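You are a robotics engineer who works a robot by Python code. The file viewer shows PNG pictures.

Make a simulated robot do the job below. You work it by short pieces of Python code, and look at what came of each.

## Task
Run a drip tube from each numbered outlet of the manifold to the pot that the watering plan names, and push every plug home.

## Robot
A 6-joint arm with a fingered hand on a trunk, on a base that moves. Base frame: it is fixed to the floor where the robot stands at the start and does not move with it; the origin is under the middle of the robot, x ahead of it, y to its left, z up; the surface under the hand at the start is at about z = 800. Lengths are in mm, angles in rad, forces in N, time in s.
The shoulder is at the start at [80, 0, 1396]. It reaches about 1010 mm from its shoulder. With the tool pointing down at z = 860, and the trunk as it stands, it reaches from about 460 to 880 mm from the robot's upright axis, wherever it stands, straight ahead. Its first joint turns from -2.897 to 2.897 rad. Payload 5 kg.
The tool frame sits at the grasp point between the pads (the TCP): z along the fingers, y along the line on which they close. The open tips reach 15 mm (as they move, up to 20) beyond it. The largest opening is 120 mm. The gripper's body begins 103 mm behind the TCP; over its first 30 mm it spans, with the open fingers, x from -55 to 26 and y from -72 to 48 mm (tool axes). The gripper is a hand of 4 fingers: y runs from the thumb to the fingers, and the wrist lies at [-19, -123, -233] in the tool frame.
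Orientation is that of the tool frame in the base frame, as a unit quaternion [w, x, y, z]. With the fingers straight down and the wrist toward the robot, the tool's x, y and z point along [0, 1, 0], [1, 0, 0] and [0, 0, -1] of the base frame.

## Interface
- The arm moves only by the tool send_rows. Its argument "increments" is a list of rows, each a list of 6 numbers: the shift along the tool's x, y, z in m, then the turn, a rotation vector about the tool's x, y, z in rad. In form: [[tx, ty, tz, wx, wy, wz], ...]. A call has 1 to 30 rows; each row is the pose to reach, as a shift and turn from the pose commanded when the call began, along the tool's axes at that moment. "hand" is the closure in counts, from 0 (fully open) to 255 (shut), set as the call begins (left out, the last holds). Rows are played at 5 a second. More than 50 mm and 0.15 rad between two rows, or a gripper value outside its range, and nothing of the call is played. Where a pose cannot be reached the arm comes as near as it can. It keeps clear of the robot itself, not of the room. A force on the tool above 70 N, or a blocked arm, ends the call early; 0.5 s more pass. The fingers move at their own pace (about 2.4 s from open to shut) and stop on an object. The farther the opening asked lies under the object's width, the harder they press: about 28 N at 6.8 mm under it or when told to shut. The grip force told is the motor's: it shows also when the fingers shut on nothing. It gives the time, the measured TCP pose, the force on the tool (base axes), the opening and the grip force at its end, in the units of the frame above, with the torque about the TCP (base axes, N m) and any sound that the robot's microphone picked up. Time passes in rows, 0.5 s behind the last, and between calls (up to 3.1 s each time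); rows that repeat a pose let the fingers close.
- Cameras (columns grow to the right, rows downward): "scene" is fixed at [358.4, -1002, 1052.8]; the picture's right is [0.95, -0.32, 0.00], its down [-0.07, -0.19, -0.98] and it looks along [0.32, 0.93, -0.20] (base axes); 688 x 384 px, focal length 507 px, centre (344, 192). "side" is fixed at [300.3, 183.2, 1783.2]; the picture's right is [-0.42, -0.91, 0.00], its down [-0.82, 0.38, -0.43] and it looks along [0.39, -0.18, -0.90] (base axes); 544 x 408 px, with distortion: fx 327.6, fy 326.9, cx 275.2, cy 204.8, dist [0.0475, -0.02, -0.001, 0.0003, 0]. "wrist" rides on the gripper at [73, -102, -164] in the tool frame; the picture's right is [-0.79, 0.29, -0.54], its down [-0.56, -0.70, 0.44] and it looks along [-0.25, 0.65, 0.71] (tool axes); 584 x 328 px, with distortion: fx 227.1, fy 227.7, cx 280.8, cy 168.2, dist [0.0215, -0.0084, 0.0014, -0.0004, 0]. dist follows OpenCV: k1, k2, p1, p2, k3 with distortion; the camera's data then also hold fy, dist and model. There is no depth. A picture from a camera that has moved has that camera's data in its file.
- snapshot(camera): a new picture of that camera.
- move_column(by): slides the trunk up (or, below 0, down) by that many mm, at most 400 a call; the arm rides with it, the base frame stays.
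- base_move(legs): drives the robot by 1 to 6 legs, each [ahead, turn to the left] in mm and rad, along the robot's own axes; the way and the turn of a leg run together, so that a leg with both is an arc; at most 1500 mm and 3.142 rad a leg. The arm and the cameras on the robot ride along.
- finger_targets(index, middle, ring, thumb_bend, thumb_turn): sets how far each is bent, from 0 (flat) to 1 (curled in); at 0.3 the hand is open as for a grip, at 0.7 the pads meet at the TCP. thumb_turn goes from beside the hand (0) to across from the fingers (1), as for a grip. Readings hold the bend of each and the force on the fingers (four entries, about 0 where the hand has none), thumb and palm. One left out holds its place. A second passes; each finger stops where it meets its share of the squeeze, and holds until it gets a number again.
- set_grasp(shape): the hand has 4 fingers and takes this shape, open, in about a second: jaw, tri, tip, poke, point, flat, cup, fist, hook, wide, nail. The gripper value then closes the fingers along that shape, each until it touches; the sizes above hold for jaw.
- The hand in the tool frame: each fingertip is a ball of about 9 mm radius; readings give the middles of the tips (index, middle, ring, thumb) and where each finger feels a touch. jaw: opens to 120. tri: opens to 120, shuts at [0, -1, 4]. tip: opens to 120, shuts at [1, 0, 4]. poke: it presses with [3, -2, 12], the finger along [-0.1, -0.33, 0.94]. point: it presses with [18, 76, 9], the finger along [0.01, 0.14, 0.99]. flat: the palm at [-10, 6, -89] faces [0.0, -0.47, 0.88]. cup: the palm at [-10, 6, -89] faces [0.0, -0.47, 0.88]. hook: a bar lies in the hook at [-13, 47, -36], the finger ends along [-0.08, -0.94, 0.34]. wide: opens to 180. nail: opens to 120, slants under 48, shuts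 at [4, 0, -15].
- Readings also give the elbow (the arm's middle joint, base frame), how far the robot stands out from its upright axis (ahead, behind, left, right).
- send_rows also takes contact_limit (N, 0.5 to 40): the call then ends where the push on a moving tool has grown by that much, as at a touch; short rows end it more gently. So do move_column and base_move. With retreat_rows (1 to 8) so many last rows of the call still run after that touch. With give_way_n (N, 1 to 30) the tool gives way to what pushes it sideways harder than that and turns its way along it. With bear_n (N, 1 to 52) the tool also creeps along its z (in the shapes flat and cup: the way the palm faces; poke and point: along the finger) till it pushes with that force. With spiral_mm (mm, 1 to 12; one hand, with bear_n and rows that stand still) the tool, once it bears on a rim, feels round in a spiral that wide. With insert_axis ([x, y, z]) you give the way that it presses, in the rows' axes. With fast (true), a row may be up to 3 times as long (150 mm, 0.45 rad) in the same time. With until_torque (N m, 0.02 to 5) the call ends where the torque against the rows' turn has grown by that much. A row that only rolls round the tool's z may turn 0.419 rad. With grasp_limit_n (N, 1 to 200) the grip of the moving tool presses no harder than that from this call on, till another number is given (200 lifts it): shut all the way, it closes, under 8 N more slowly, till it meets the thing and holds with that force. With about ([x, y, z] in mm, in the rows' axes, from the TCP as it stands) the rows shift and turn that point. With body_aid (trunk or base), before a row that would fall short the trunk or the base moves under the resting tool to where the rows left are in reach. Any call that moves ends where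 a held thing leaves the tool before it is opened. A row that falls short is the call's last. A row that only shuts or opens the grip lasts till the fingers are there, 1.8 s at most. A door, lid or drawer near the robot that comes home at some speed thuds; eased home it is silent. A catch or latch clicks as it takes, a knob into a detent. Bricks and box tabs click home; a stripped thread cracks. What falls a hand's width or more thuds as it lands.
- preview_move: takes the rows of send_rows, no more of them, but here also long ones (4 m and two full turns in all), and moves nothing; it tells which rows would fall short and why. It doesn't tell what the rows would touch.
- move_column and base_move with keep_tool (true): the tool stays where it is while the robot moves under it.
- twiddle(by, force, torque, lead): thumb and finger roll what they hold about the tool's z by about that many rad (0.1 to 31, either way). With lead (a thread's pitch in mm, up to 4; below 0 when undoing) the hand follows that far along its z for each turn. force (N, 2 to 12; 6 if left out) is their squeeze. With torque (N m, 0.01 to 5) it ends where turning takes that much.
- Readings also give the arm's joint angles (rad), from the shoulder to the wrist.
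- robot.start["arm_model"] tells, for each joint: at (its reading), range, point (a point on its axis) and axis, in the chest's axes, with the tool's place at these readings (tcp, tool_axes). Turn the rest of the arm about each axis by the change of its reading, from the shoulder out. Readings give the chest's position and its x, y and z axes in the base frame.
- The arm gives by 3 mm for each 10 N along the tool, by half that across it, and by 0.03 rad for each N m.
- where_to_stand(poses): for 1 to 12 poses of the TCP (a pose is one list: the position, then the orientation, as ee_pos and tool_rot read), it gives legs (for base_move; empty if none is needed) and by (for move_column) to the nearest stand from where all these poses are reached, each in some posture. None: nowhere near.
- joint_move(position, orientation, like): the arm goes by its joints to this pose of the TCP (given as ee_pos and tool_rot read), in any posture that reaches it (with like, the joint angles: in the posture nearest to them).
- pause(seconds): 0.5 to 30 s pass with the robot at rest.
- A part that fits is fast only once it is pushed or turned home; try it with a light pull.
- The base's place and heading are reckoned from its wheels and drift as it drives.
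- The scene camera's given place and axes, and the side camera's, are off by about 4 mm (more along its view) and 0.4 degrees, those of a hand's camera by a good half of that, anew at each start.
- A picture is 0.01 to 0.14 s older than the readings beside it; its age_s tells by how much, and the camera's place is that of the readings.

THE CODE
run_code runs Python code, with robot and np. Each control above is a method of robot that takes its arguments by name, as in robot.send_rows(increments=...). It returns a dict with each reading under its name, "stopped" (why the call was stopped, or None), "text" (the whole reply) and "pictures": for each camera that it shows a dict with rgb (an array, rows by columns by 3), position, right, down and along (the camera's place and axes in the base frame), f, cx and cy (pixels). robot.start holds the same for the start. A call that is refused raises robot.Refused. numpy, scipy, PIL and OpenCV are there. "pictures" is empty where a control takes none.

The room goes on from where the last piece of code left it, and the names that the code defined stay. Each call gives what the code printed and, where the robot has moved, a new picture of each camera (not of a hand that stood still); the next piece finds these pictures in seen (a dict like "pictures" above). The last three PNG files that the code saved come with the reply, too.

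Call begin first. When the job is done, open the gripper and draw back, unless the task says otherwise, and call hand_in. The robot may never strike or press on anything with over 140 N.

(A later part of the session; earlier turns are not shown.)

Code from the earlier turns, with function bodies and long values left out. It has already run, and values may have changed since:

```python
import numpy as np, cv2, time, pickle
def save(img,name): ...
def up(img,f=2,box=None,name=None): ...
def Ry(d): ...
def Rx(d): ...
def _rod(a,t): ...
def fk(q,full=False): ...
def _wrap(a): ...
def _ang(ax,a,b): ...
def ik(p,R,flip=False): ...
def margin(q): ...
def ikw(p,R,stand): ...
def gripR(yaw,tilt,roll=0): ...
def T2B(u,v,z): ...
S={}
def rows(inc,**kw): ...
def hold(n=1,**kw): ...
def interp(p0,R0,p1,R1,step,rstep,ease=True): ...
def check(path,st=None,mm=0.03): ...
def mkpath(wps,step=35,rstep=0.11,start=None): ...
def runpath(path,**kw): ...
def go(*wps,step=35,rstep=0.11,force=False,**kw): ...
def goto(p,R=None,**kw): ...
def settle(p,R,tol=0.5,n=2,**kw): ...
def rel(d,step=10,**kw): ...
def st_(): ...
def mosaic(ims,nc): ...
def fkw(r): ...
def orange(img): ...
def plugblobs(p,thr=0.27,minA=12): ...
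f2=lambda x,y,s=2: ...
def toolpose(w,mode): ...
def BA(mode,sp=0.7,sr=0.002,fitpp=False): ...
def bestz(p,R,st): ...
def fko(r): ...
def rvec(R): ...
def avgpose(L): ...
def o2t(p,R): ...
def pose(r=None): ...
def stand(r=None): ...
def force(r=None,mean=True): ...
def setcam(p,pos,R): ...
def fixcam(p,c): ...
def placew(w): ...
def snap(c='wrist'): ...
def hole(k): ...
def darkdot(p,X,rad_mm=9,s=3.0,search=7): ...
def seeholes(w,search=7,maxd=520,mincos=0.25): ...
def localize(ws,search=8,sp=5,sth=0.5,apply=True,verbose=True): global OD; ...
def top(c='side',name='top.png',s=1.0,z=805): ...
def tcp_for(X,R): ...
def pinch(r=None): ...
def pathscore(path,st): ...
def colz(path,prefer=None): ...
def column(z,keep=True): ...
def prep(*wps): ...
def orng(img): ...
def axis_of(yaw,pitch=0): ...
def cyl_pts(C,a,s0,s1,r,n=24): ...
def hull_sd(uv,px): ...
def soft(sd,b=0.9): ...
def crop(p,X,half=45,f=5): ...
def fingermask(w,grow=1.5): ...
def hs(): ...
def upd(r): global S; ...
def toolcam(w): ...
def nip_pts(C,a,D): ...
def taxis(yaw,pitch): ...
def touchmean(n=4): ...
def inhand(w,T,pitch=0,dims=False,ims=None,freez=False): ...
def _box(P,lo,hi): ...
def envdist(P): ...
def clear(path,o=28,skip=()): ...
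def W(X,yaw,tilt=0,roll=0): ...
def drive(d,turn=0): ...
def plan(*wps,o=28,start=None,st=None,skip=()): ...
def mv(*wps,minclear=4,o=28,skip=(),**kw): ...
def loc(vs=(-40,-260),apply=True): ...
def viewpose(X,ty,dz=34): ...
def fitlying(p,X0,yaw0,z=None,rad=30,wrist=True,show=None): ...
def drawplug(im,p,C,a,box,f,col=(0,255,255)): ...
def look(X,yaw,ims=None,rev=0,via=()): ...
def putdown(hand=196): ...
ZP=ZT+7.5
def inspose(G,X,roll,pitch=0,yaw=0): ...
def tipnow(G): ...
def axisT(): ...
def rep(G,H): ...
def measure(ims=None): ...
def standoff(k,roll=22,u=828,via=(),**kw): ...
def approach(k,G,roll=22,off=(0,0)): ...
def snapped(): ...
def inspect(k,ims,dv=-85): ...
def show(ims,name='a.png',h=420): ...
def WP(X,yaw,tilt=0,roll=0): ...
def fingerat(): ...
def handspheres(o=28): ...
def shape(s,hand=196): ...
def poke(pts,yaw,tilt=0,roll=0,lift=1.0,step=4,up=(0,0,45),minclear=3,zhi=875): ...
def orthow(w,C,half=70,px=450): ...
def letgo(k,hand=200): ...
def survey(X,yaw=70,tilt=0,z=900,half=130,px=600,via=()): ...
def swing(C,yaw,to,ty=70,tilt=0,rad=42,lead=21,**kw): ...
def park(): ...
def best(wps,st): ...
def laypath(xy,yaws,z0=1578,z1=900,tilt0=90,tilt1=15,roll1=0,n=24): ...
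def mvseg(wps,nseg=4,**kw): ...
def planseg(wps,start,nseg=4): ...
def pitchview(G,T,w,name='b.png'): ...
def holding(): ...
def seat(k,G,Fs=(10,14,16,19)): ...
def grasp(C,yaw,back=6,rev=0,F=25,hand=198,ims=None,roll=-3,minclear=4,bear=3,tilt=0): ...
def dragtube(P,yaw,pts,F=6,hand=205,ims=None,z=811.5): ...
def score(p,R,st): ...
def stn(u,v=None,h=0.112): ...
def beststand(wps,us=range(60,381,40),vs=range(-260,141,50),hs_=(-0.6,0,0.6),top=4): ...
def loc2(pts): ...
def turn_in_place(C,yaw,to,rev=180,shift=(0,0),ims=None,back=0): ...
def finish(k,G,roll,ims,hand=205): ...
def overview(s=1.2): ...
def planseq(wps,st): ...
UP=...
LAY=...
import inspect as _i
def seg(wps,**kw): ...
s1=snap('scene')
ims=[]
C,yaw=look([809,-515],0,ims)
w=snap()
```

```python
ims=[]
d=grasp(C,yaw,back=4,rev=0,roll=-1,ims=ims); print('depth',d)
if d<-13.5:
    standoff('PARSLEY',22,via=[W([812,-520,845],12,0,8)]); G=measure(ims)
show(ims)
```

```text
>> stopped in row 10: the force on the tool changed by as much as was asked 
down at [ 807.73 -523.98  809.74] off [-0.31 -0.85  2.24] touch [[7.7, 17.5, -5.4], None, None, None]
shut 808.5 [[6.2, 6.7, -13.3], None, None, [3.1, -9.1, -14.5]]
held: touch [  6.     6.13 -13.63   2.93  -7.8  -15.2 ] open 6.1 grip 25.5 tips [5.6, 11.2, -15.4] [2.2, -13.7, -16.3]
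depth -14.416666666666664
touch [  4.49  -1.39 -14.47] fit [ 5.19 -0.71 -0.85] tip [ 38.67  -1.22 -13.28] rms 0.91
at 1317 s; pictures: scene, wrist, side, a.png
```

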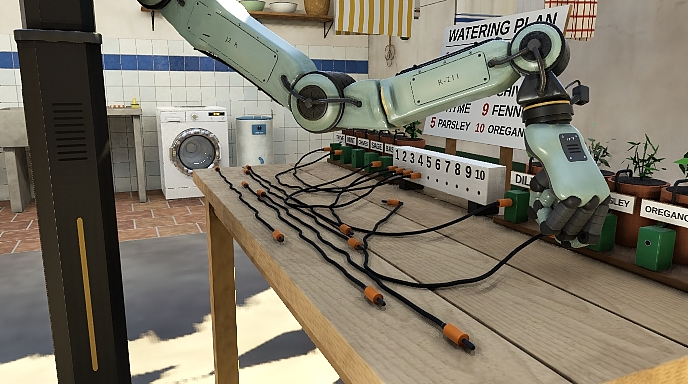

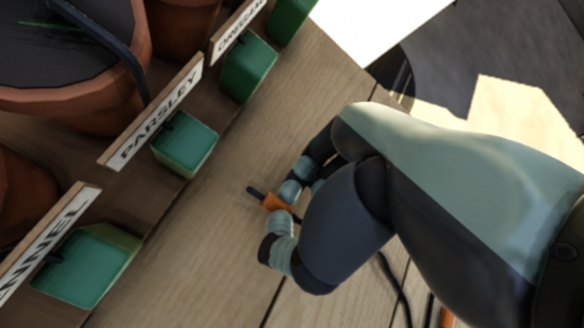

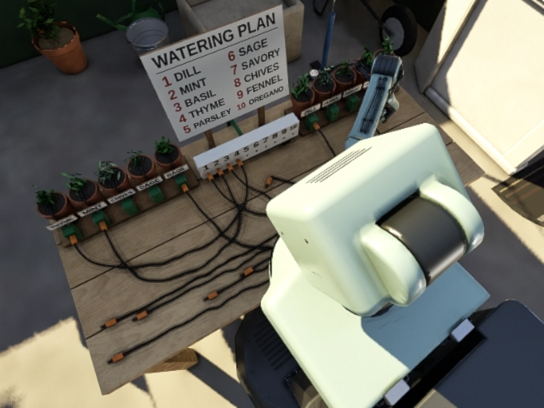

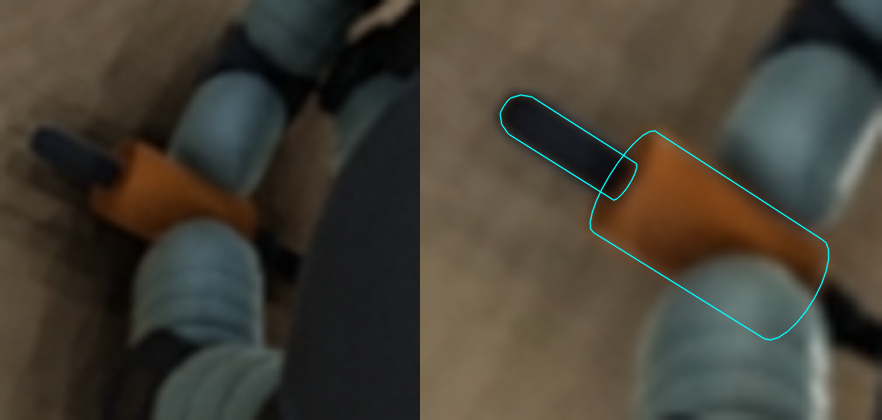

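```python
ims=[]; ok=finish('PARSLEY',G,22,ims)
if ims: show(ims)
```

```text
clear at home (5.0, 'blockOREGANO', 'sphere9', 'at 1/1')
   >> stopped in row 14: the force on the tool changed by as much as was asked 
aim [-5.68 -0.79 -0.  ] contact [ 6.44 -0.64 -0.6 ]
t 1326.0 tip [11.37 -1.75  0.45] F [-4.09 -1.29 -1.19] Tq [ 0.02 -0.07 -0.06] touch [[4.3, 5.0, -12.5], None, None, [2.8, -7.7, -15.1]]
t 1327.1 tip [13.81 -1.22  0.17] F [-10.52  -0.34  -0.61] Tq [ 0.03 -0.16 -0.13] touch [[4.3, 4.7, -12.9], None, None, [1.4, -7.9, -14.4]]
t 1328.3 tip [14.85 -1.59  0.06] F [-14.22   0.29  -0.44] Tq [ 0.01 -0.17 -0.13] touch [[3.7, 5.0, -12.8], None, None, [1.7, -8.2, -14.5]]
   >>  ['heard: snap']
t 1329.7 tip [20.03 -0.09  0.8 ] F [-15.92   1.54   0.34] Tq [-0.02 -0.23 -0.07] touch [[3.2, 5.2, -12.5], None, None, [1.5, -8.3, -14.7]]
SEATED
at 1339 s; pictures: scene, wrist, side, a.png
```

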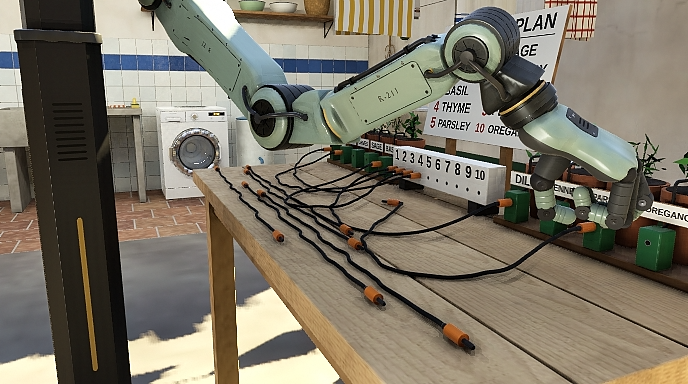

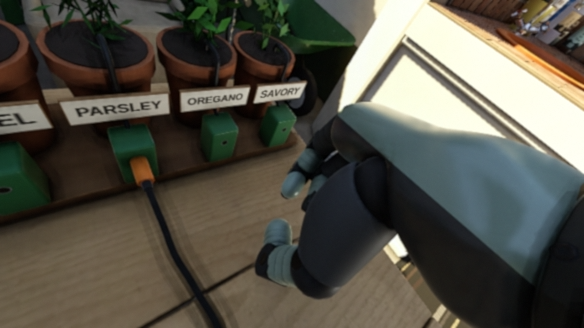

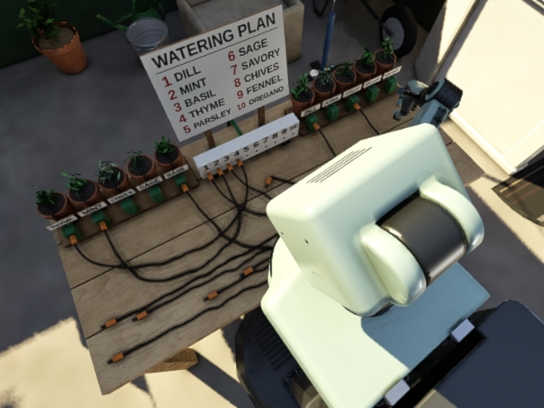

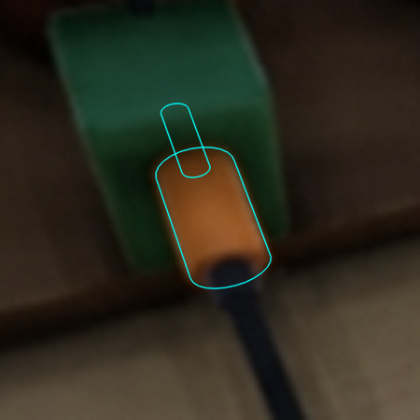

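```python
overview()
```

```text
stand [ 124.04   15.34    0.12 1250.4 ] pinch [ 785.74 -595.24  895.51]
at 1348 s; pictures: scene, wrist, side, top.png
```

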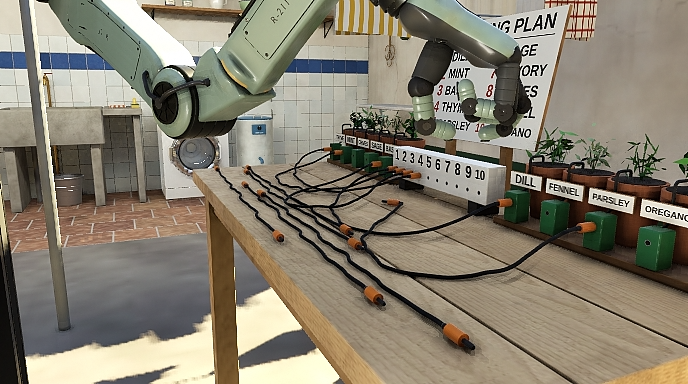

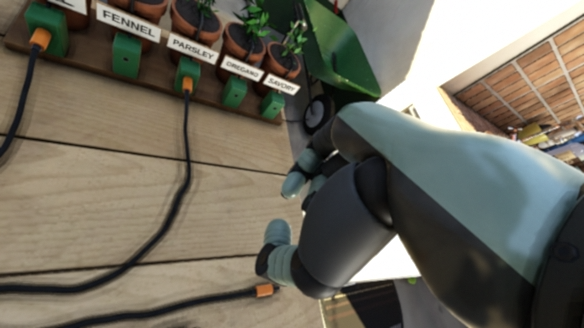

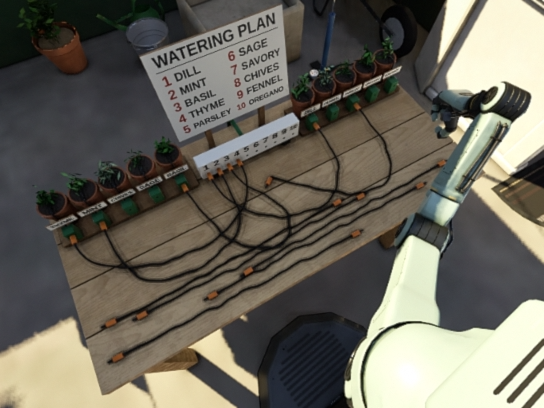

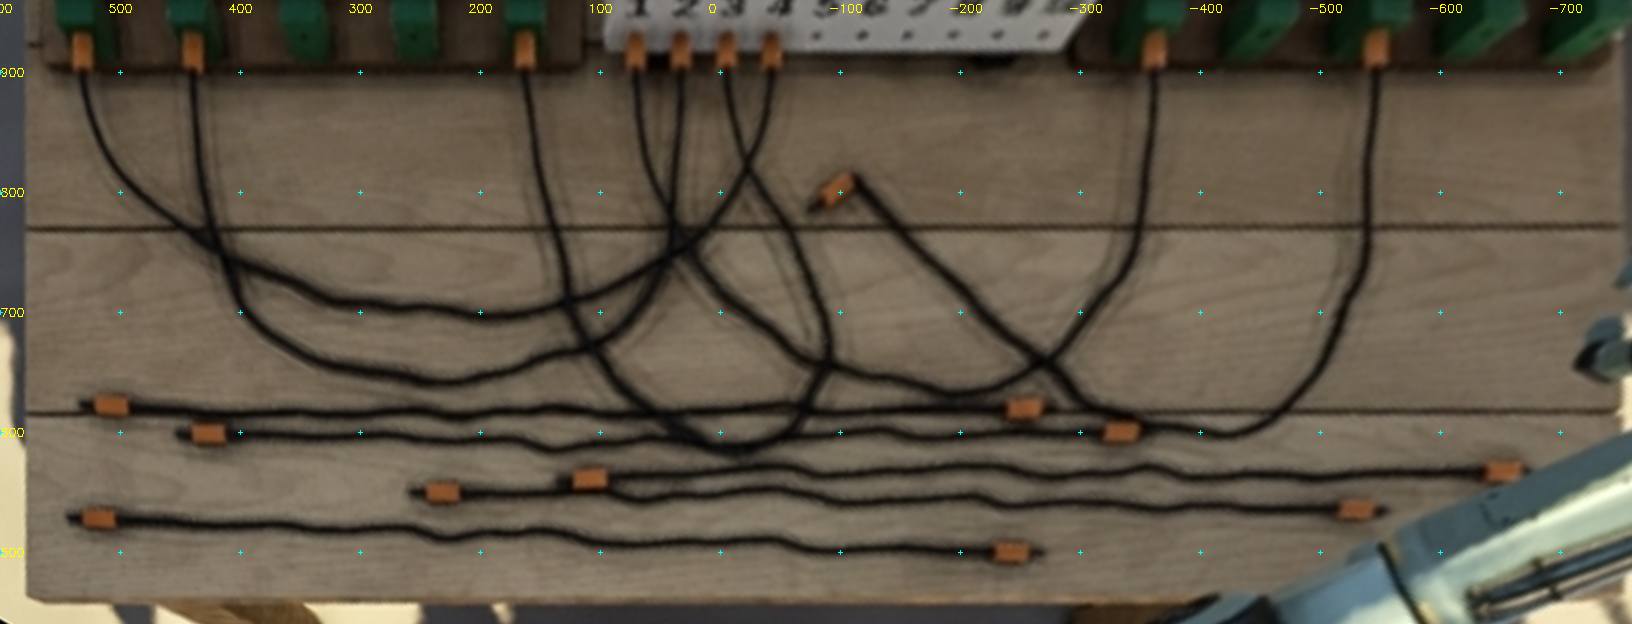

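```python
import dis
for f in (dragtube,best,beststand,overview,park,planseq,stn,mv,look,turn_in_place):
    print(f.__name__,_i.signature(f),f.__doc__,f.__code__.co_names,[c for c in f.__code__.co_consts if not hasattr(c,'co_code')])
print(loc2([(790,-230,50),(785,-120,55)]))
w,im=survey([790,-140],70); save(im,'a.png')
```

```text
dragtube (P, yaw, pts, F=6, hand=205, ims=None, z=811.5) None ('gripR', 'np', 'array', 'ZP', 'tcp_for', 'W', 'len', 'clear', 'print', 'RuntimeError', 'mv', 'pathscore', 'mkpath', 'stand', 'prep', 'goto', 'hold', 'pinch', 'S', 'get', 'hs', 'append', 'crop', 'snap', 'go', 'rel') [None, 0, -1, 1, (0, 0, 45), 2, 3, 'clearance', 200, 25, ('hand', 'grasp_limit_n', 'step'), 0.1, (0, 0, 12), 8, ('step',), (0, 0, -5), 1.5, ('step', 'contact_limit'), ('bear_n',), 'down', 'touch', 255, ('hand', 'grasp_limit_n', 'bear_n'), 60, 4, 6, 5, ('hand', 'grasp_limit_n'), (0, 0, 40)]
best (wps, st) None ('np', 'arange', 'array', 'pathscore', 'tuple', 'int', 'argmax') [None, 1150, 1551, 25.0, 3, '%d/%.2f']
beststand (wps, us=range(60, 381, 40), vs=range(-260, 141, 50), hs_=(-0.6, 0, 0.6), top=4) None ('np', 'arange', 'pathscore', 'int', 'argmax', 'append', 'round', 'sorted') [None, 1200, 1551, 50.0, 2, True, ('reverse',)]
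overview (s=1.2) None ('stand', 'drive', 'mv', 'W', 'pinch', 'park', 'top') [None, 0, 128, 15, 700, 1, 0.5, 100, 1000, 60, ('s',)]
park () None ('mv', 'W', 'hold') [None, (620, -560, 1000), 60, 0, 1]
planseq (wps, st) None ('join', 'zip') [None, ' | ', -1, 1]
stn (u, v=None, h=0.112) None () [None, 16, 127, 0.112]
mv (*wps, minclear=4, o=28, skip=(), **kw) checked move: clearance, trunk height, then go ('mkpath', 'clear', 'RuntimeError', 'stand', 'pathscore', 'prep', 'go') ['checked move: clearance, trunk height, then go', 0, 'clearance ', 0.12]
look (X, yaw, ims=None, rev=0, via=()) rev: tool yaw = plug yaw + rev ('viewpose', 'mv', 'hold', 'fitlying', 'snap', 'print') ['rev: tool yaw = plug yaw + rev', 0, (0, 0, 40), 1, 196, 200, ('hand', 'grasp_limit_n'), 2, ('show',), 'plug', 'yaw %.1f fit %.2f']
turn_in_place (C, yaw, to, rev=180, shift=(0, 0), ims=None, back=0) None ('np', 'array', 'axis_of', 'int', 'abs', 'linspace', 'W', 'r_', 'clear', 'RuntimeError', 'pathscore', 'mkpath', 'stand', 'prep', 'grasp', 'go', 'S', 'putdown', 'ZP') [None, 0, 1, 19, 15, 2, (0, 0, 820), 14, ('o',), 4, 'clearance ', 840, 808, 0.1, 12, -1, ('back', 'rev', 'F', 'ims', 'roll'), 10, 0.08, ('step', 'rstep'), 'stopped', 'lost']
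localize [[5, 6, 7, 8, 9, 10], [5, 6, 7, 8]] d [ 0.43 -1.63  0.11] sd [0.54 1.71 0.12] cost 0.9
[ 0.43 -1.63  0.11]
at 1356 s; pictures: scene, wrist, side, a.png
```

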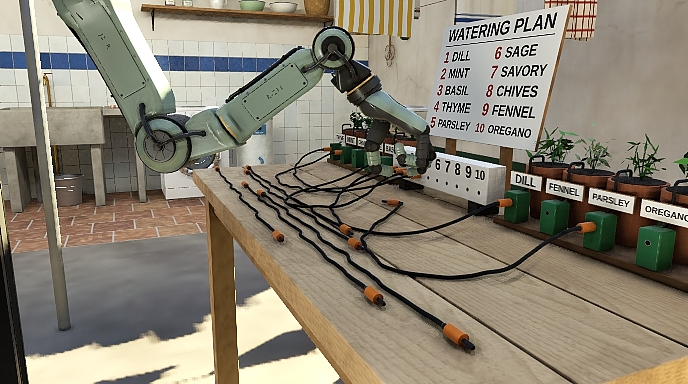

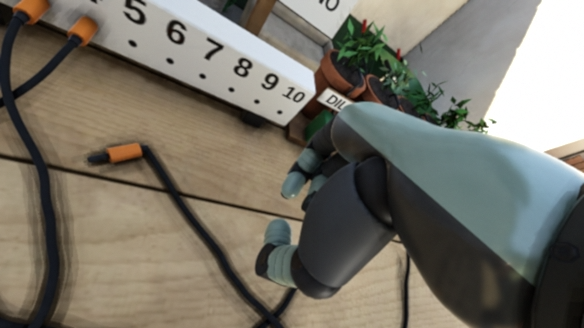

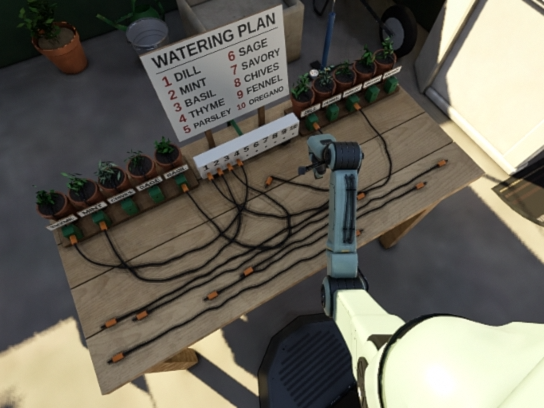

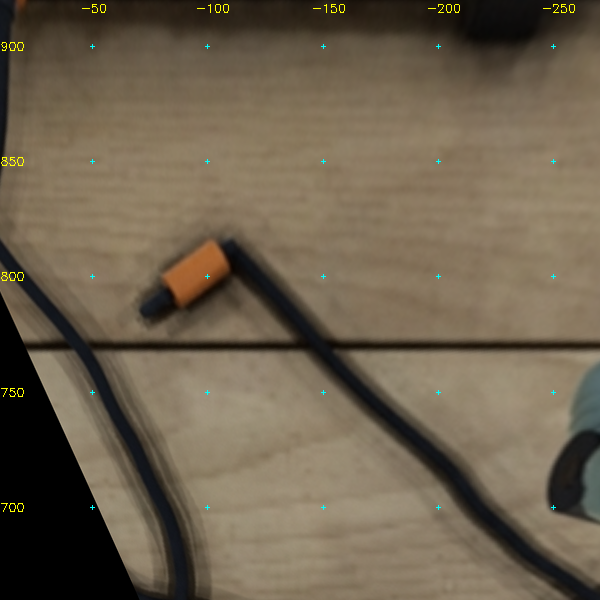

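```python
src='''
def pressdrag(P,yaw,pts,bear=3,step=5,via=()):
    R=gripR(yaw,0,-1); P=np.array([P[0],P[1],ZP])
    al=[(tcp_for(P+[0,0,45],R),R),(tcp_for(P,R),R)]+[W([p[0],p[1],812],p[2] if len(p)>2 else yaw,0,-1) for p in pts]
    c=clear(mkpath(al[1:],start=al[0]),o=4)
    if c[0]<3: raise RuntimeError('clearance %s'%(c,))
    if pathscore(mkpath(list(via)+al),stand())<0.1: prep(*via,*al)
    mv(*via,al[0],hand=255,grasp_limit_n=6,step=25); hold(2)
    goto(tcp_for(P+[0,0,16],R),R,step=8); goto(tcp_for(P+[0,0,-5],R),R,step=1.5,contact_limit=2.5); hold(3,bear_n=bear)
    z=pinch()[2]; print('down',pinch(),S.get('touch'))
    go(*[W([p[0],p[1],z],p[2] if len(p)>2 else yaw,0,-1) for p in pts],step=step,bear_n=bear); print('end',pinch(),force())
    rel([0,0,45],step=8); hold(3,hand=196,grasp_limit_n=200)
def seg(wps,**kw):
    for wp in wps:
        r=mv(wp,o=14,**kw); t=S.get('touch')
        print('t',S['time'],pinch(),'F',force(),'depth',None if not holding() else round((t[0][2]+t[3][2])/2,1),'col',stand()[3])
        if r['stopped'] or not holding(): raise RuntimeError('stopped')
'''
open('lib18.py','w').write(src); exec(src)
pressdrag([764,-154],48,[(752,-222,65)])
w,im=survey([780,-170],70); save(im,'a.png')
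```

```text
>> stopped in row 10: the force on the tool changed by as much as was asked 
down [ 764.95 -154.21  813.37] None
end [ 751.55 -220.28  813.01] [0.98 2.02 2.4 ]
at 1371 s; pictures: scene, wrist, side, a.png
```

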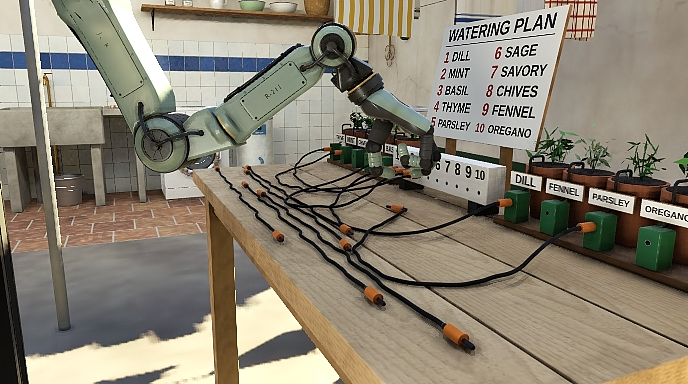

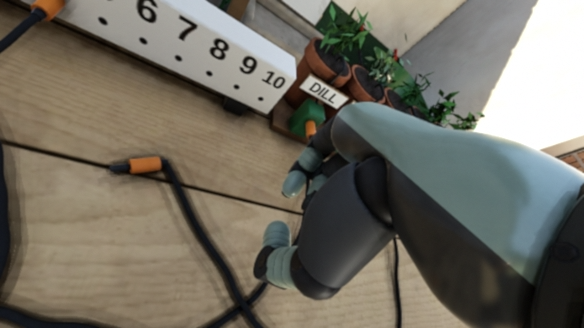

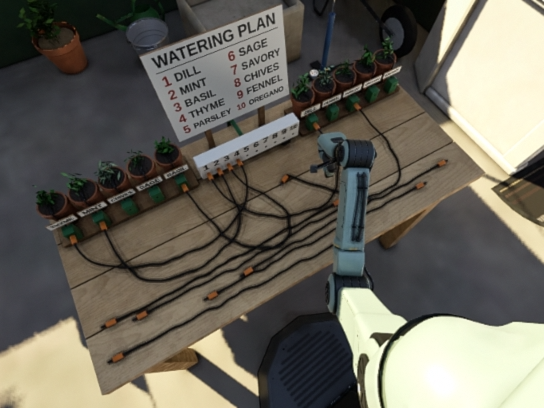

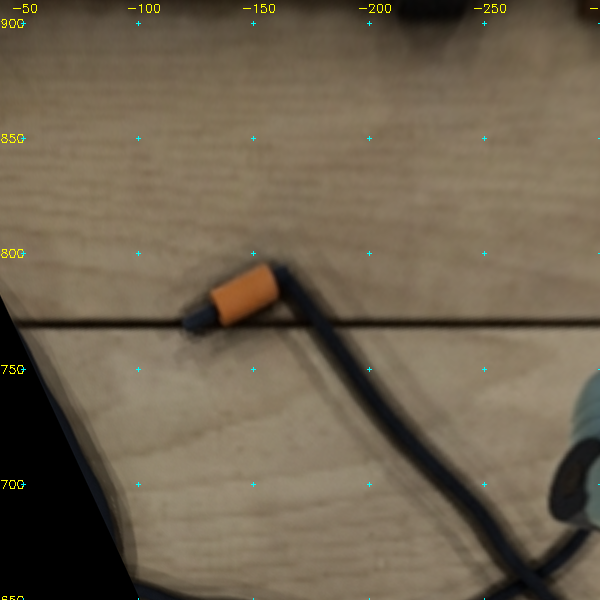

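```python
C,yaw,e=fitlying(w,[782,-146],115); print(C,yaw,e)
X=swing(C,yaw,45,ty=60)
w,im=survey([790,-150],60); save(im,'a.png')
```

```text
[ 780.7  -145.86  807.5 ] 117.78689300290341 0.1194190829304084
   >> stopped in row 8: the force on the tool changed by as much as was asked 
down [ 756.84 -133.83  811.56] [[7.6, 4.3, 14.6], None, None, None]
end [ 809.67 -127.97  813.  ] [-0.27 -0.78 -0.4 ]
at 1392 s; pictures: scene, wrist, side, a.png
```

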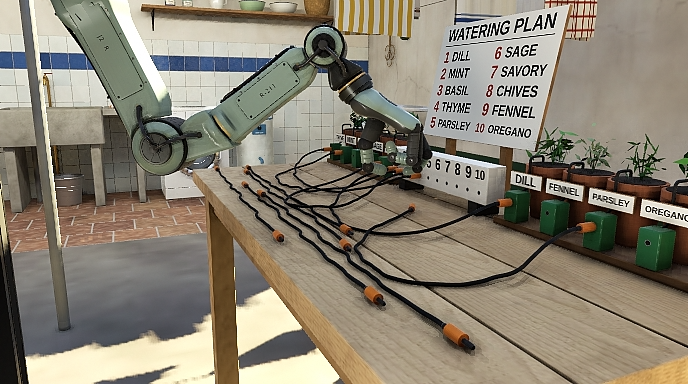

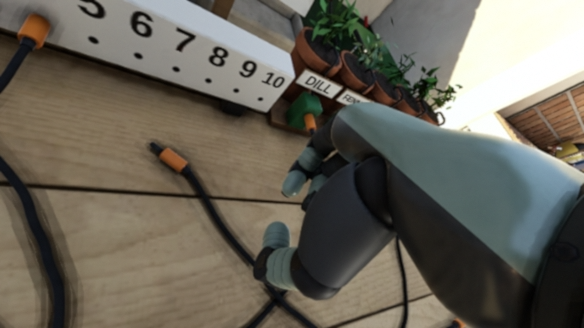

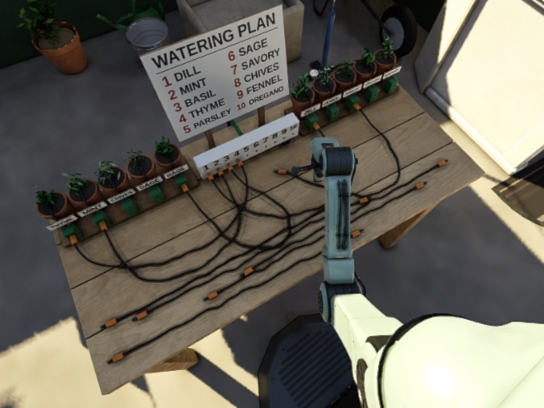

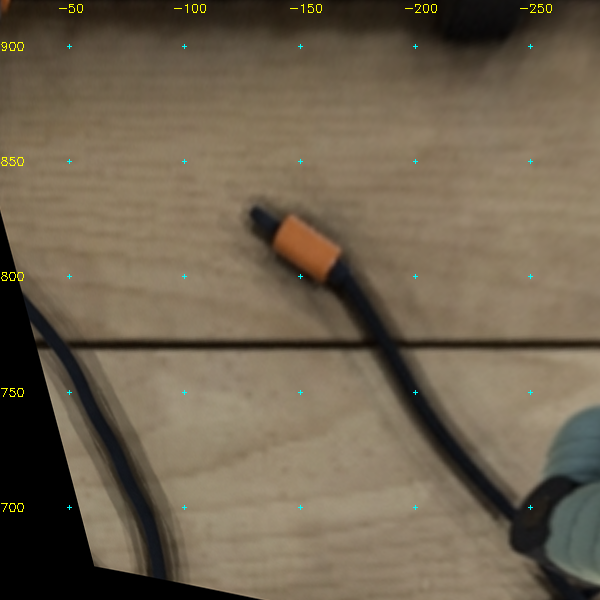

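```python
ims=[]
C,yaw=look([812,-153],55,ims)
d=grasp(C,yaw,back=6,rev=0,roll=-1,ims=ims); print('depth',d)
if d<-13.5:
    standoff(5,27,via=[W([812,-135,848],35,0,8)]); G=measure(ims)
show(ims)
```

```text
plug [ 811.2  -152.25  807.5 ] yaw 56.1 fit 0.13
   >> stopped in row 10: the force on the tool changed by as much as was asked 
down at [ 806.24 -155.2   809.49] off [-1.61  2.03  1.99] touch [[8.4, 17.4, -6.5], None, None, [3.6, -23.9, -5.8]]
shut 809.3 [[6.4, 5.1, -12.8], None, None, [3.0, -9.9, -13.2]]
held: touch [  4.37   5.3  -14.     2.9   -8.17 -14.93] open 6.3 grip 25.0 tips [4.7, 11.3, -15.0] [2.0, -14.4, -17.3]
depth -14.466666666666665
touch [  4.16  -1.65 -14.18] fit [ 4.63 -1.17 -3.11] tip [ 37.74  -2.99 -12.98] rms 0.67
at 1411 s; pictures: scene, wrist, side, a.png
```

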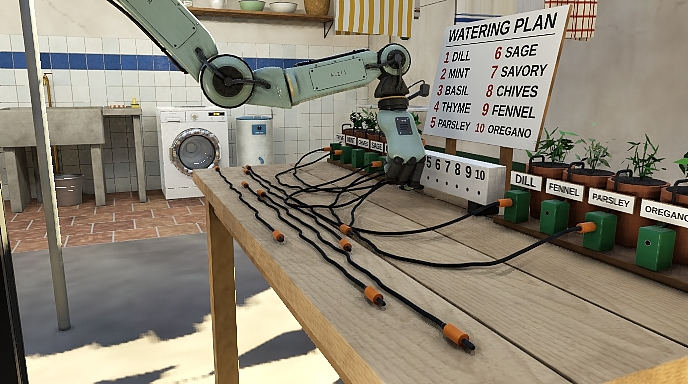

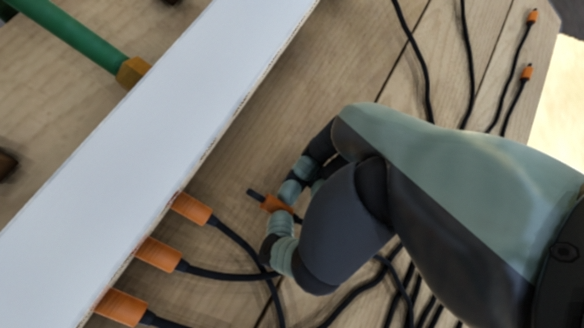

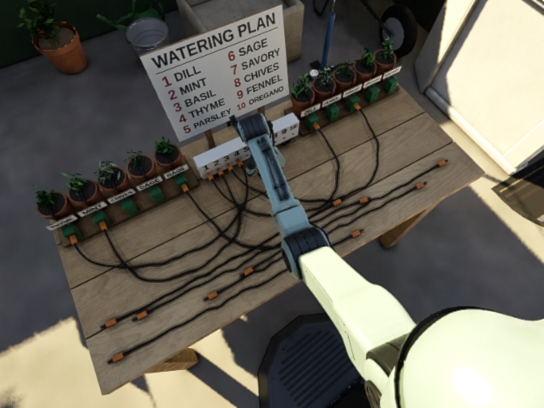

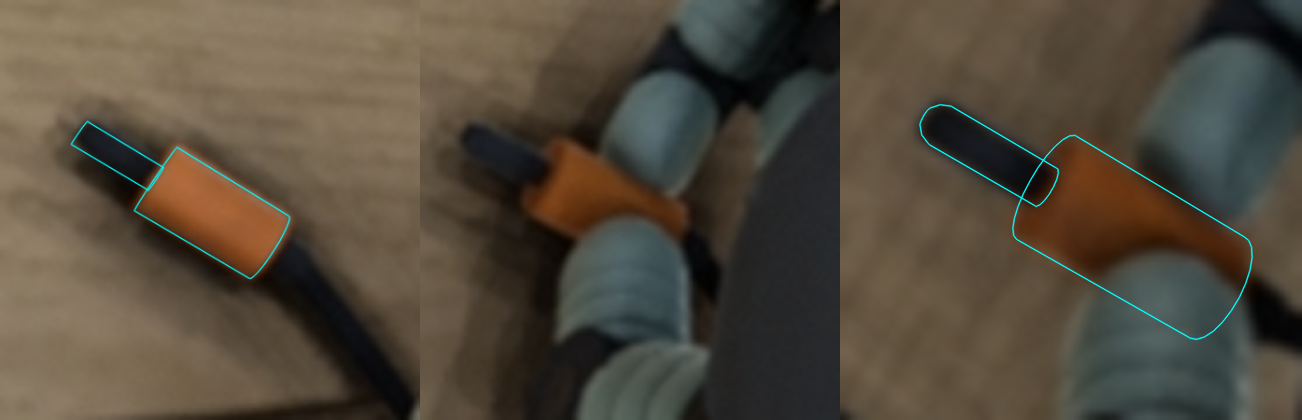

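```python
ims=[]; ok=finish(5,G,27,ims)
if ims: show(ims)
```

```text
clear at home (2.1, 'manifold', 'sphere10', 'at 1/1')
   >> stopped in row 12: the force on the tool changed by as much as was asked 
aim [-4.64 -0.61 -0.04] contact [ 4.78 -1.5  -0.  ]
t 1418.3 tip [ 7.15 -1.38  0.03] F [-3.37 -0.73  0.32] Tq [ 0.03 -0.06  0.01] touch [[2.8, 5.3, -12.4], None, None, [3.5, -8.2, -14.6]]
t 1419.5 tip [10.42 -0.46  0.54] F [-4.42 -1.29  0.45] Tq [-0.02 -0.09 -0.07] touch [[3.4, 4.3, -12.0], None, None, [3.1, -8.2, -15.2]]
t 1421.0 tip [15.48 -1.1   0.01] F [-10.08  -1.22   0.85] Tq [ 0.   -0.19 -0.12] touch [[3.2, 5.3, -11.9], None, None, [3.1, -8.5, -14.5]]
   >>  ['heard: snap']
t 1422.2 tip [17.16 -0.77 -1.19] F [-11.89  -1.05   1.96] Tq [ 0.05 -0.27 -0.17] touch [[2.7, 5.3, -12.3], None, None, [1.8, -7.9, -15.4]]
SEATED
at 1431 s; pictures: scene, wrist, side, a.png
```

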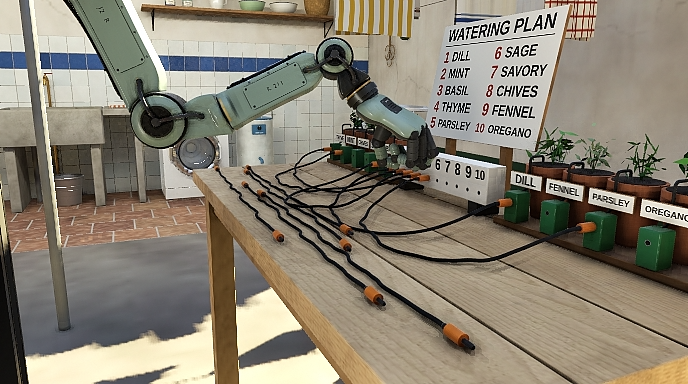

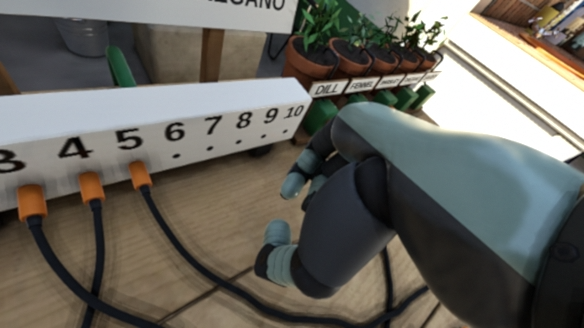

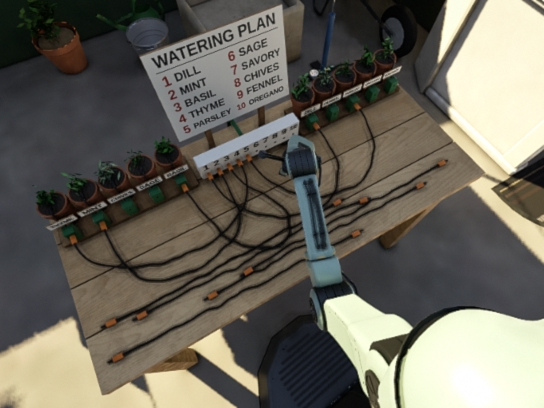

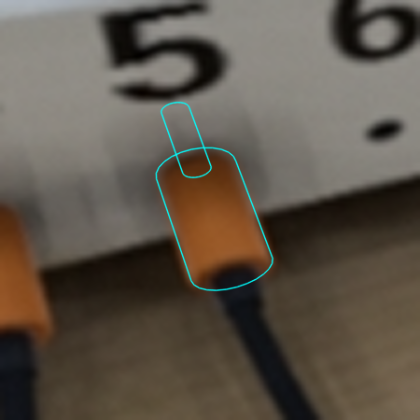

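```python
overview()
```

```text
at 1436 s; pictures: scene, wrist, side, top.png
```

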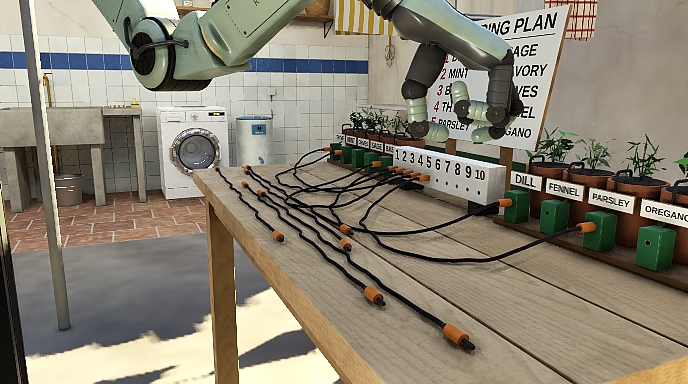

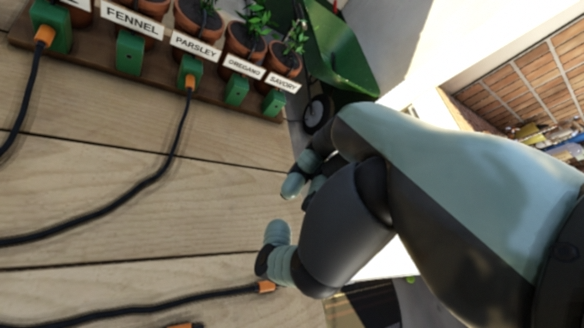

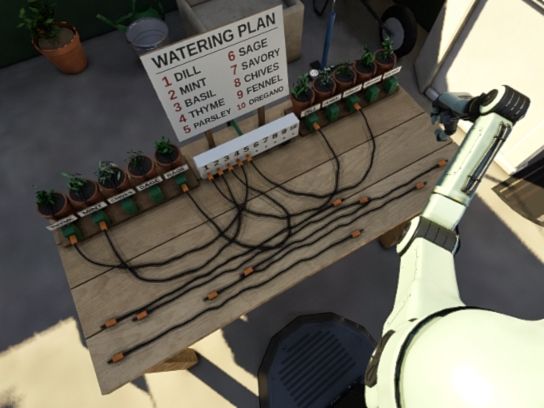

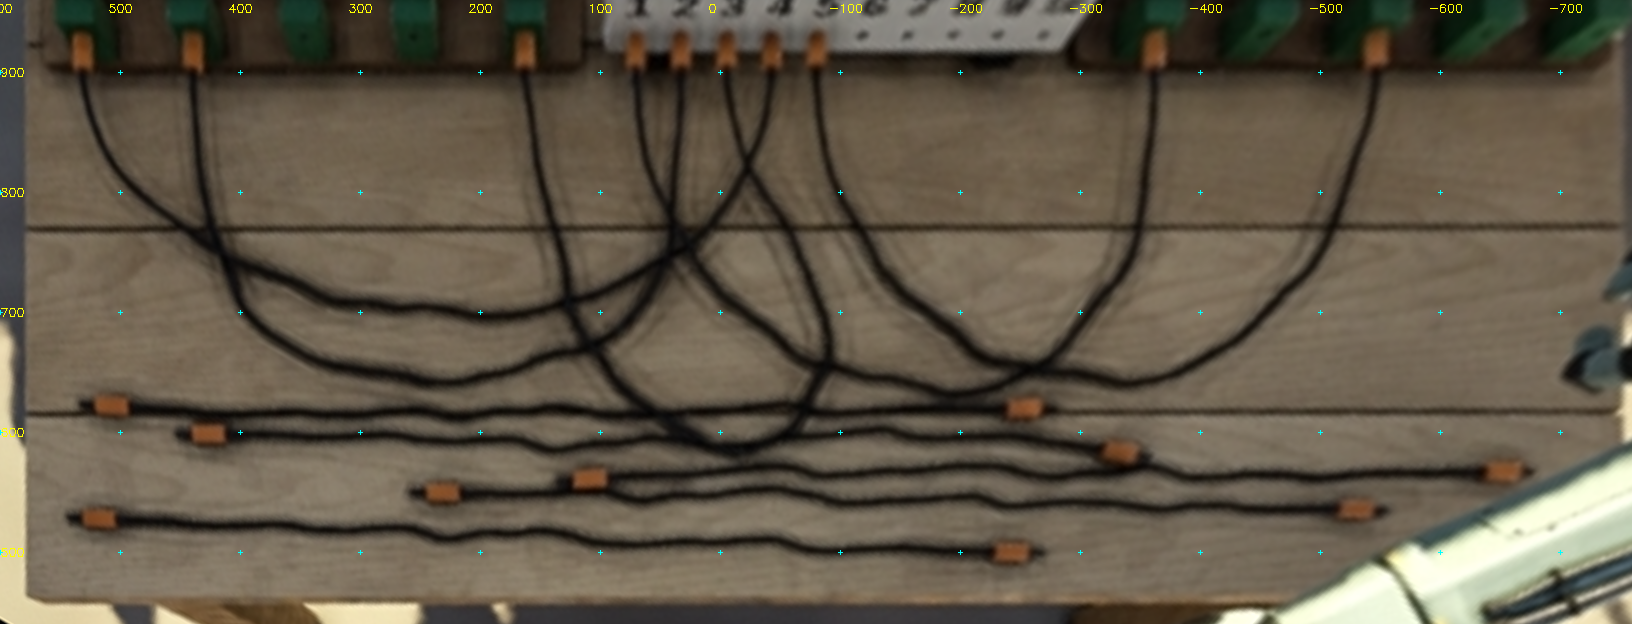

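```python
def chk(wps,st):
    out=[]
    for a,b in zip(wps[:-1],wps[1:]):
        out.append(best([a]+mkpath([b],start=a),st))
    return ' | '.join(out)
UPF=[W([622,504,808],76),W([625,600,880],76,10),W([640,750,1050],76,40),W([650,680,1320],76,70),W([680,420,1560],76,88),W([700,200,1650],70,90),W([740,-140,1650],55,90),W([820,-270,1640],45,90)]
LAYF=[W([820,-270,1583],45,90),W([774,-224,1568],45,88),W([703,-153,1533],45,85),W([640,-65,1467],50,78),W([640,150,1280],50,60),W([670,340,1130],40,45),W([770,370,1030],15,30),W([812,300,920],0,12),W([808,265,830],0,0)]
for u in (40,124,200):
    print(u,chk(UPF+LAYF,stn(u)))
print(clear(mkpath(UPF[1:]+LAYF,start=UPF[0]),o=14))
print(S['stands out'])
```

```text
40 1325/0.54 | 1250/0.47 | 1200/0.50 | 1400/0.54 | 1475/0.39 | 1475/0.39 | 1525/0.60 | 1550/0.83 | 1500/0.72 | 1425/0.42 | 1375/0.17 | 1550/0.08 | 1525/0.15 | 1475/0.42 | 1150/-0.08 | 1150/-1.00
124 1425/0.61 | 1425/0.65 | 1400/0.79 | 1400/0.32 | 1450/0.16 | 1450/0.16 | 1475/0.45 | 1550/0.70 | 1450/0.54 | 1375/0.28 | 1350/0.03 | 1550/-0.13 | 1525/-0.07 | 1475/0.28 | 1400/0.14 | 1325/0.03
200 1500/0.53 | 1475/0.64 | 1425/0.72 | 1400/0.14 | 1475/-0.07 | 1150/-0.02 | 1425/0.37 | 1525/0.58 | 1425/0.43 | 1325/0.22 | 1250/0.07 | 1550/-0.31 | 1525/-0.24 | 1475/0.15 | 1525/0.23 | 1450/0.08
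(51.4, 'plantCHIVES', 'sphere21', 'at 93/93')
[488.0, 296.0, 338.0, 703.0]
at 1436 s; pictures: none, as the robot has not moved
```

```python
src='''
def tune(spec,st,zs=(1300,1375,1450,1525),cap=0.35):
    "spec: (X,yaw,tilt,dyaw,dtilt[,roll]); picks angles and trunk height by dynamic programming"
    C=[]
    for s in spec:
        X,y,t,dy,dt=s[:5]; ro=s[5] if len(s)>5 else 0; c=[]
        for yy in (np.arange(y-dy,y+dy+1,12) if dy else [y]):
            for tt in (np.unique(np.clip(np.linspace(t-dt,t+dt,3),0,92)) if dt else [t]):
                wp=W(X,yy,tt,ro)
                for z in zs:
                    sc=score(wp[0],wp[1],tuple(st[:3])+(z,))
                    if sc>0.02: c.append((yy,tt,z,sc,wp,(cap-min(sc,cap))**2*30+abs(yy-y)/200+abs(tt-t)/100))
        if not c: raise RuntimeError('no pose for %s'%(s,))
        C.append(c)
    cost=np.array([c[5] for c in C[0]]); B=[]
    for a,b in zip(C[:-1],C[1:]):
        A=np.array([c[:3] for c in a]); Bb=np.array([c[:3] for c in b])
        T=((A[:,None,0]-Bb[None,:,0])/70)**2+((A[:,None,2]-Bb[None,:,2])/220)**2+0.15*(A[:,None,2]!=Bb[None,:,2])+cost[:,None]
        B.append(T.argmin(0)); cost=T.min(0)+np.array([c[5] for c in b])
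    i=int(cost.argmin()); idx=[i]
    for b in B[::-1]: i=int(b[i]); idx.append(i)
    out=[C[k][i] for k,i in enumerate(idx[::-1])]
    print(' '.join('(%d,%d,%d:%.2f)'%o[:4] for o in out)); return [o[4] for o in out]
def chk(wps,st):
    return ' | '.join(best([a]+mkpath([b],start=a),st) for a,b in zip(wps[:-1],wps[1:]))
'''
open('lib19.py','w').write(src); exec(src)
spec=[([622,504,808],76,0,0,0),([625,600,880],76,10,12,5),([640,750,1050],76,40,24,10),([660,680,1320],76,70,36,10),([700,420,1560],76,85,36,5),([720,200,1650],70,88,48,4),([750,-140,1650],55,88,48,4),([820,-270,1640],45,88,48,4),
([820,-270,1583],45,88,48,4),([774,-224,1568],45,85,48,6),([703,-153,1533],45,80,48,8),([660,-55,1467],50,75,48,10),([690,150,1290],50,55,48,15),([710,340,1130],40,40,36,15),([780,370,1030],15,25,24,15),([812,300,920],5,10,12,10),([805,265,830],10,0,12,0)]
for u in (124,165):
    P=tune(spec,stn(u)); print(u,chk(P,stn(u)))
    print('SAGE',best([W([828,251,853],0,0,22),W([885,251,853],0,0,22)],stn(u)))
```

```text
(76,0,1450:0.53) (76,10,1450:0.44) (76,40,1450:0.55) (76,70,1450:0.79) (76,85,1450:0.34) (82,92,1450:0.34) (55,88,1450:0.41) (45,88,1450:0.59) (45,88,1450:0.63) (45,85,1450:0.49) (57,80,1450:0.34) (86,85,1450:0.36) (98,70,1450:0.36) (64,40,1450:0.34) (39,25,1450:0.41) (17,10,1450:0.37) (22,0,1375:0.34)
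124 1425/0.61 | 1425/0.65 | 1400/0.80 | 1425/0.36 | 1425/0.29 | 1425/0.34 | 1500/0.45 | 1550/0.67 | 1500/0.53 | 1475/0.36 | 1475/0.36 | 1500/0.35 | 1475/0.26 | 1425/0.36 | 1450/0.36 | 1400/0.24
SAGE 1300/0.06
(76,0,1450:0.55) (76,10,1450:0.68) (76,40,1450:0.84) (76,70,1450:0.75) (88,85,1450:0.28) (94,88,1450:0.36) (67,88,1450:0.43) (45,88,1450:0.54) (45,88,1450:0.58) (45,85,1450:0.44) (57,80,1450:0.31) (86,85,1450:0.34) (98,70,1450:0.28) (52,40,1450:0.30) (39,25,1450:0.35) (17,20,1450:0.36) (22,0,1450:0.32)
165 1450/0.55 | 1450/0.68 | 1425/0.76 | 1425/0.30 | 1425/0.26 | 1450/0.36 | 1550/0.46 | 1550/0.61 | 1475/0.46 | 1450/0.31 | 1450/0.31 | 1500/0.29 | 1475/0.13 | 1450/0.30 | 1525/0.47 | 1450/0.32
SAGE 1400/0.16
at 1436 s; pictures: none, as the robot has not moved
```

```python
mv(W([720,-300,1000],60)); drive(32); column(1450)
print(loc2([(790,-230,50),(790,200,50)]))
P=tune(spec,stand(),zs=(1450,)); print(chk(P,stand()))
ims=[]
C,yaw=look([622,508],90,ims,rev=-14,via=[W([650,420,900],70)]); w=snap(); ims.append(orthow(w,C,110,500)); show(ims)
```

```text
stand [ 158.94   18.6     0.12 1371.5 ] pinch [ 722.64 -300.46  999.1 ]
localize [[6, 7, 8, 9, 10], ['SAGE', 'CHIVES']] d [-0.51  0.67 -0.08] sd [0.44 1.19 0.09] cost 0.9
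[-0.51  0.67 -0.08]
(76,0,1450:0.56) (76,10,1450:0.69) (76,40,1450:0.82) (76,70,1450:0.75) (88,85,1450:0.30) (94,88,1450:0.36) (67,88,1450:0.43) (45,88,1450:0.55) (45,88,1450:0.59) (45,85,1450:0.45) (57,80,1450:0.31) (86,85,1450:0.35) (98,70,1450:0.30) (52,40,1450:0.31) (39,25,1450:0.36) (17,20,1450:0.38) (22,0,1450:0.24)
1450/0.56 | 1450/0.69 | 1425/0.77 | 1425/0.32 | 1425/0.28 | 1450/0.36 | 1550/0.47 | 1550/0.62 | 1475/0.48 | 1450/0.31 | 1450/0.31 | 1500/0.31 | 1475/0.15 | 1450/0.31 | 1525/0.48 | 1425/0.32
plug [620.17 505.1  807.5 ] yaw 87.8 fit 0.12
at 1451 s; pictures: scene, wrist, side, a.png
```

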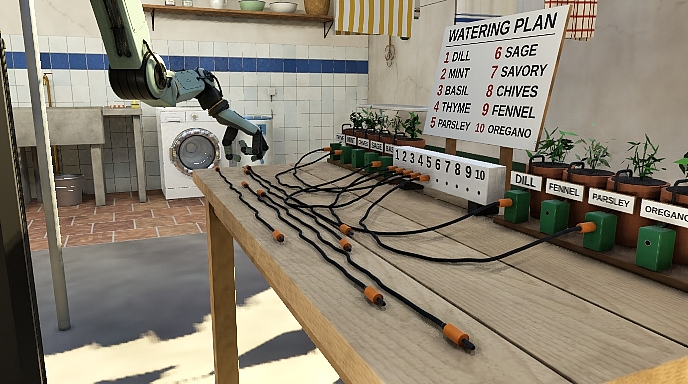

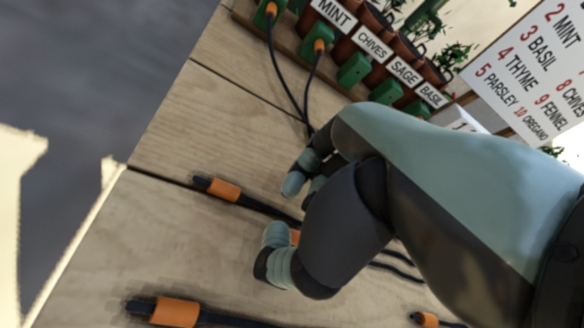

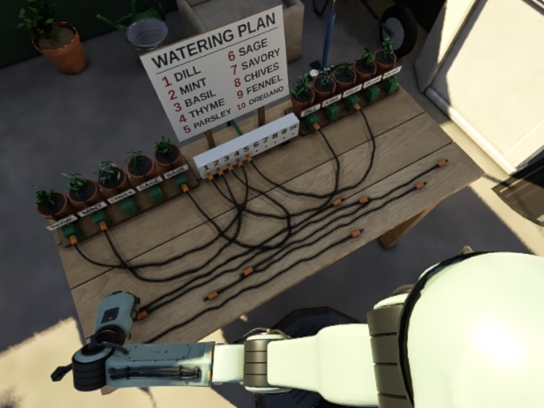

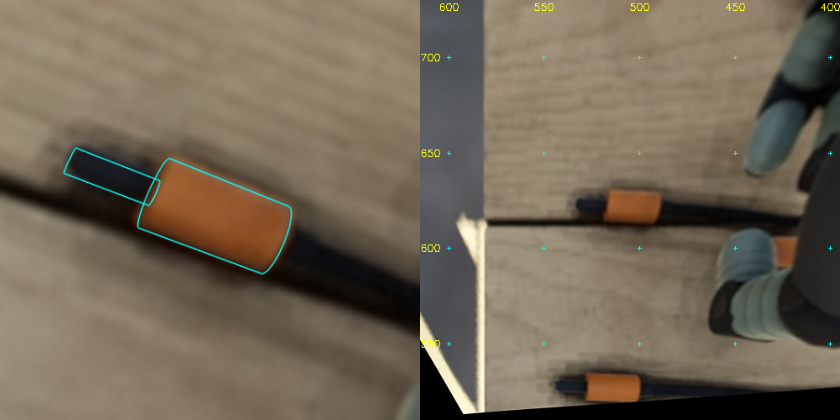

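```python
ims=[]
d=grasp(C,yaw,back=2,rev=0,roll=-1,ims=ims); print('depth',d)
if d<-13.8:
    seg([W([622,600,880],85,10),P[2]],step=14)
    ims.append(up(snap('scene')['rgb'],3,(150,60,450,260)))
    seg(P[3:4],step=16)
show(ims); top()
```

```text
>> stopped in row 10: the force on the tool changed by as much as was asked 
down at [620.46 502.84 809.86] off [ 0.37 -0.25  2.36] touch [[7.3, 18.4, -5.4], None, None, [2.9, -23.8, -7.1]]
shut 808.8 [[6.1, 5.9, -11.9], None, None, [3.1, -9.4, -14.4]]
held: touch [  4.1    4.5  -13.7    2.9   -7.77 -16.27] open 6.4 grip 25.5 tips [4.5, 10.5, -15.4] [1.6, -14.8, -17.9]
depth -14.983333333333334
t 1463.8 [621.13 598.65 878.62] F [ 0.5  -0.04  0.4 ] depth -14.9 col 1449.4999999999998
t 1467.7 [ 639.35  753.44 1053.85] F [-0.15 -0.59 -0.3 ] depth -14.6 col 1449.4999999999998
t 1471.8 [ 660.42  679.57 1318.31] F [-0.33  0.83  0.2 ] depth -14.1 col 1449.4999999999998
at 1472 s; pictures: scene, wrist, side, a.png, top.png
```

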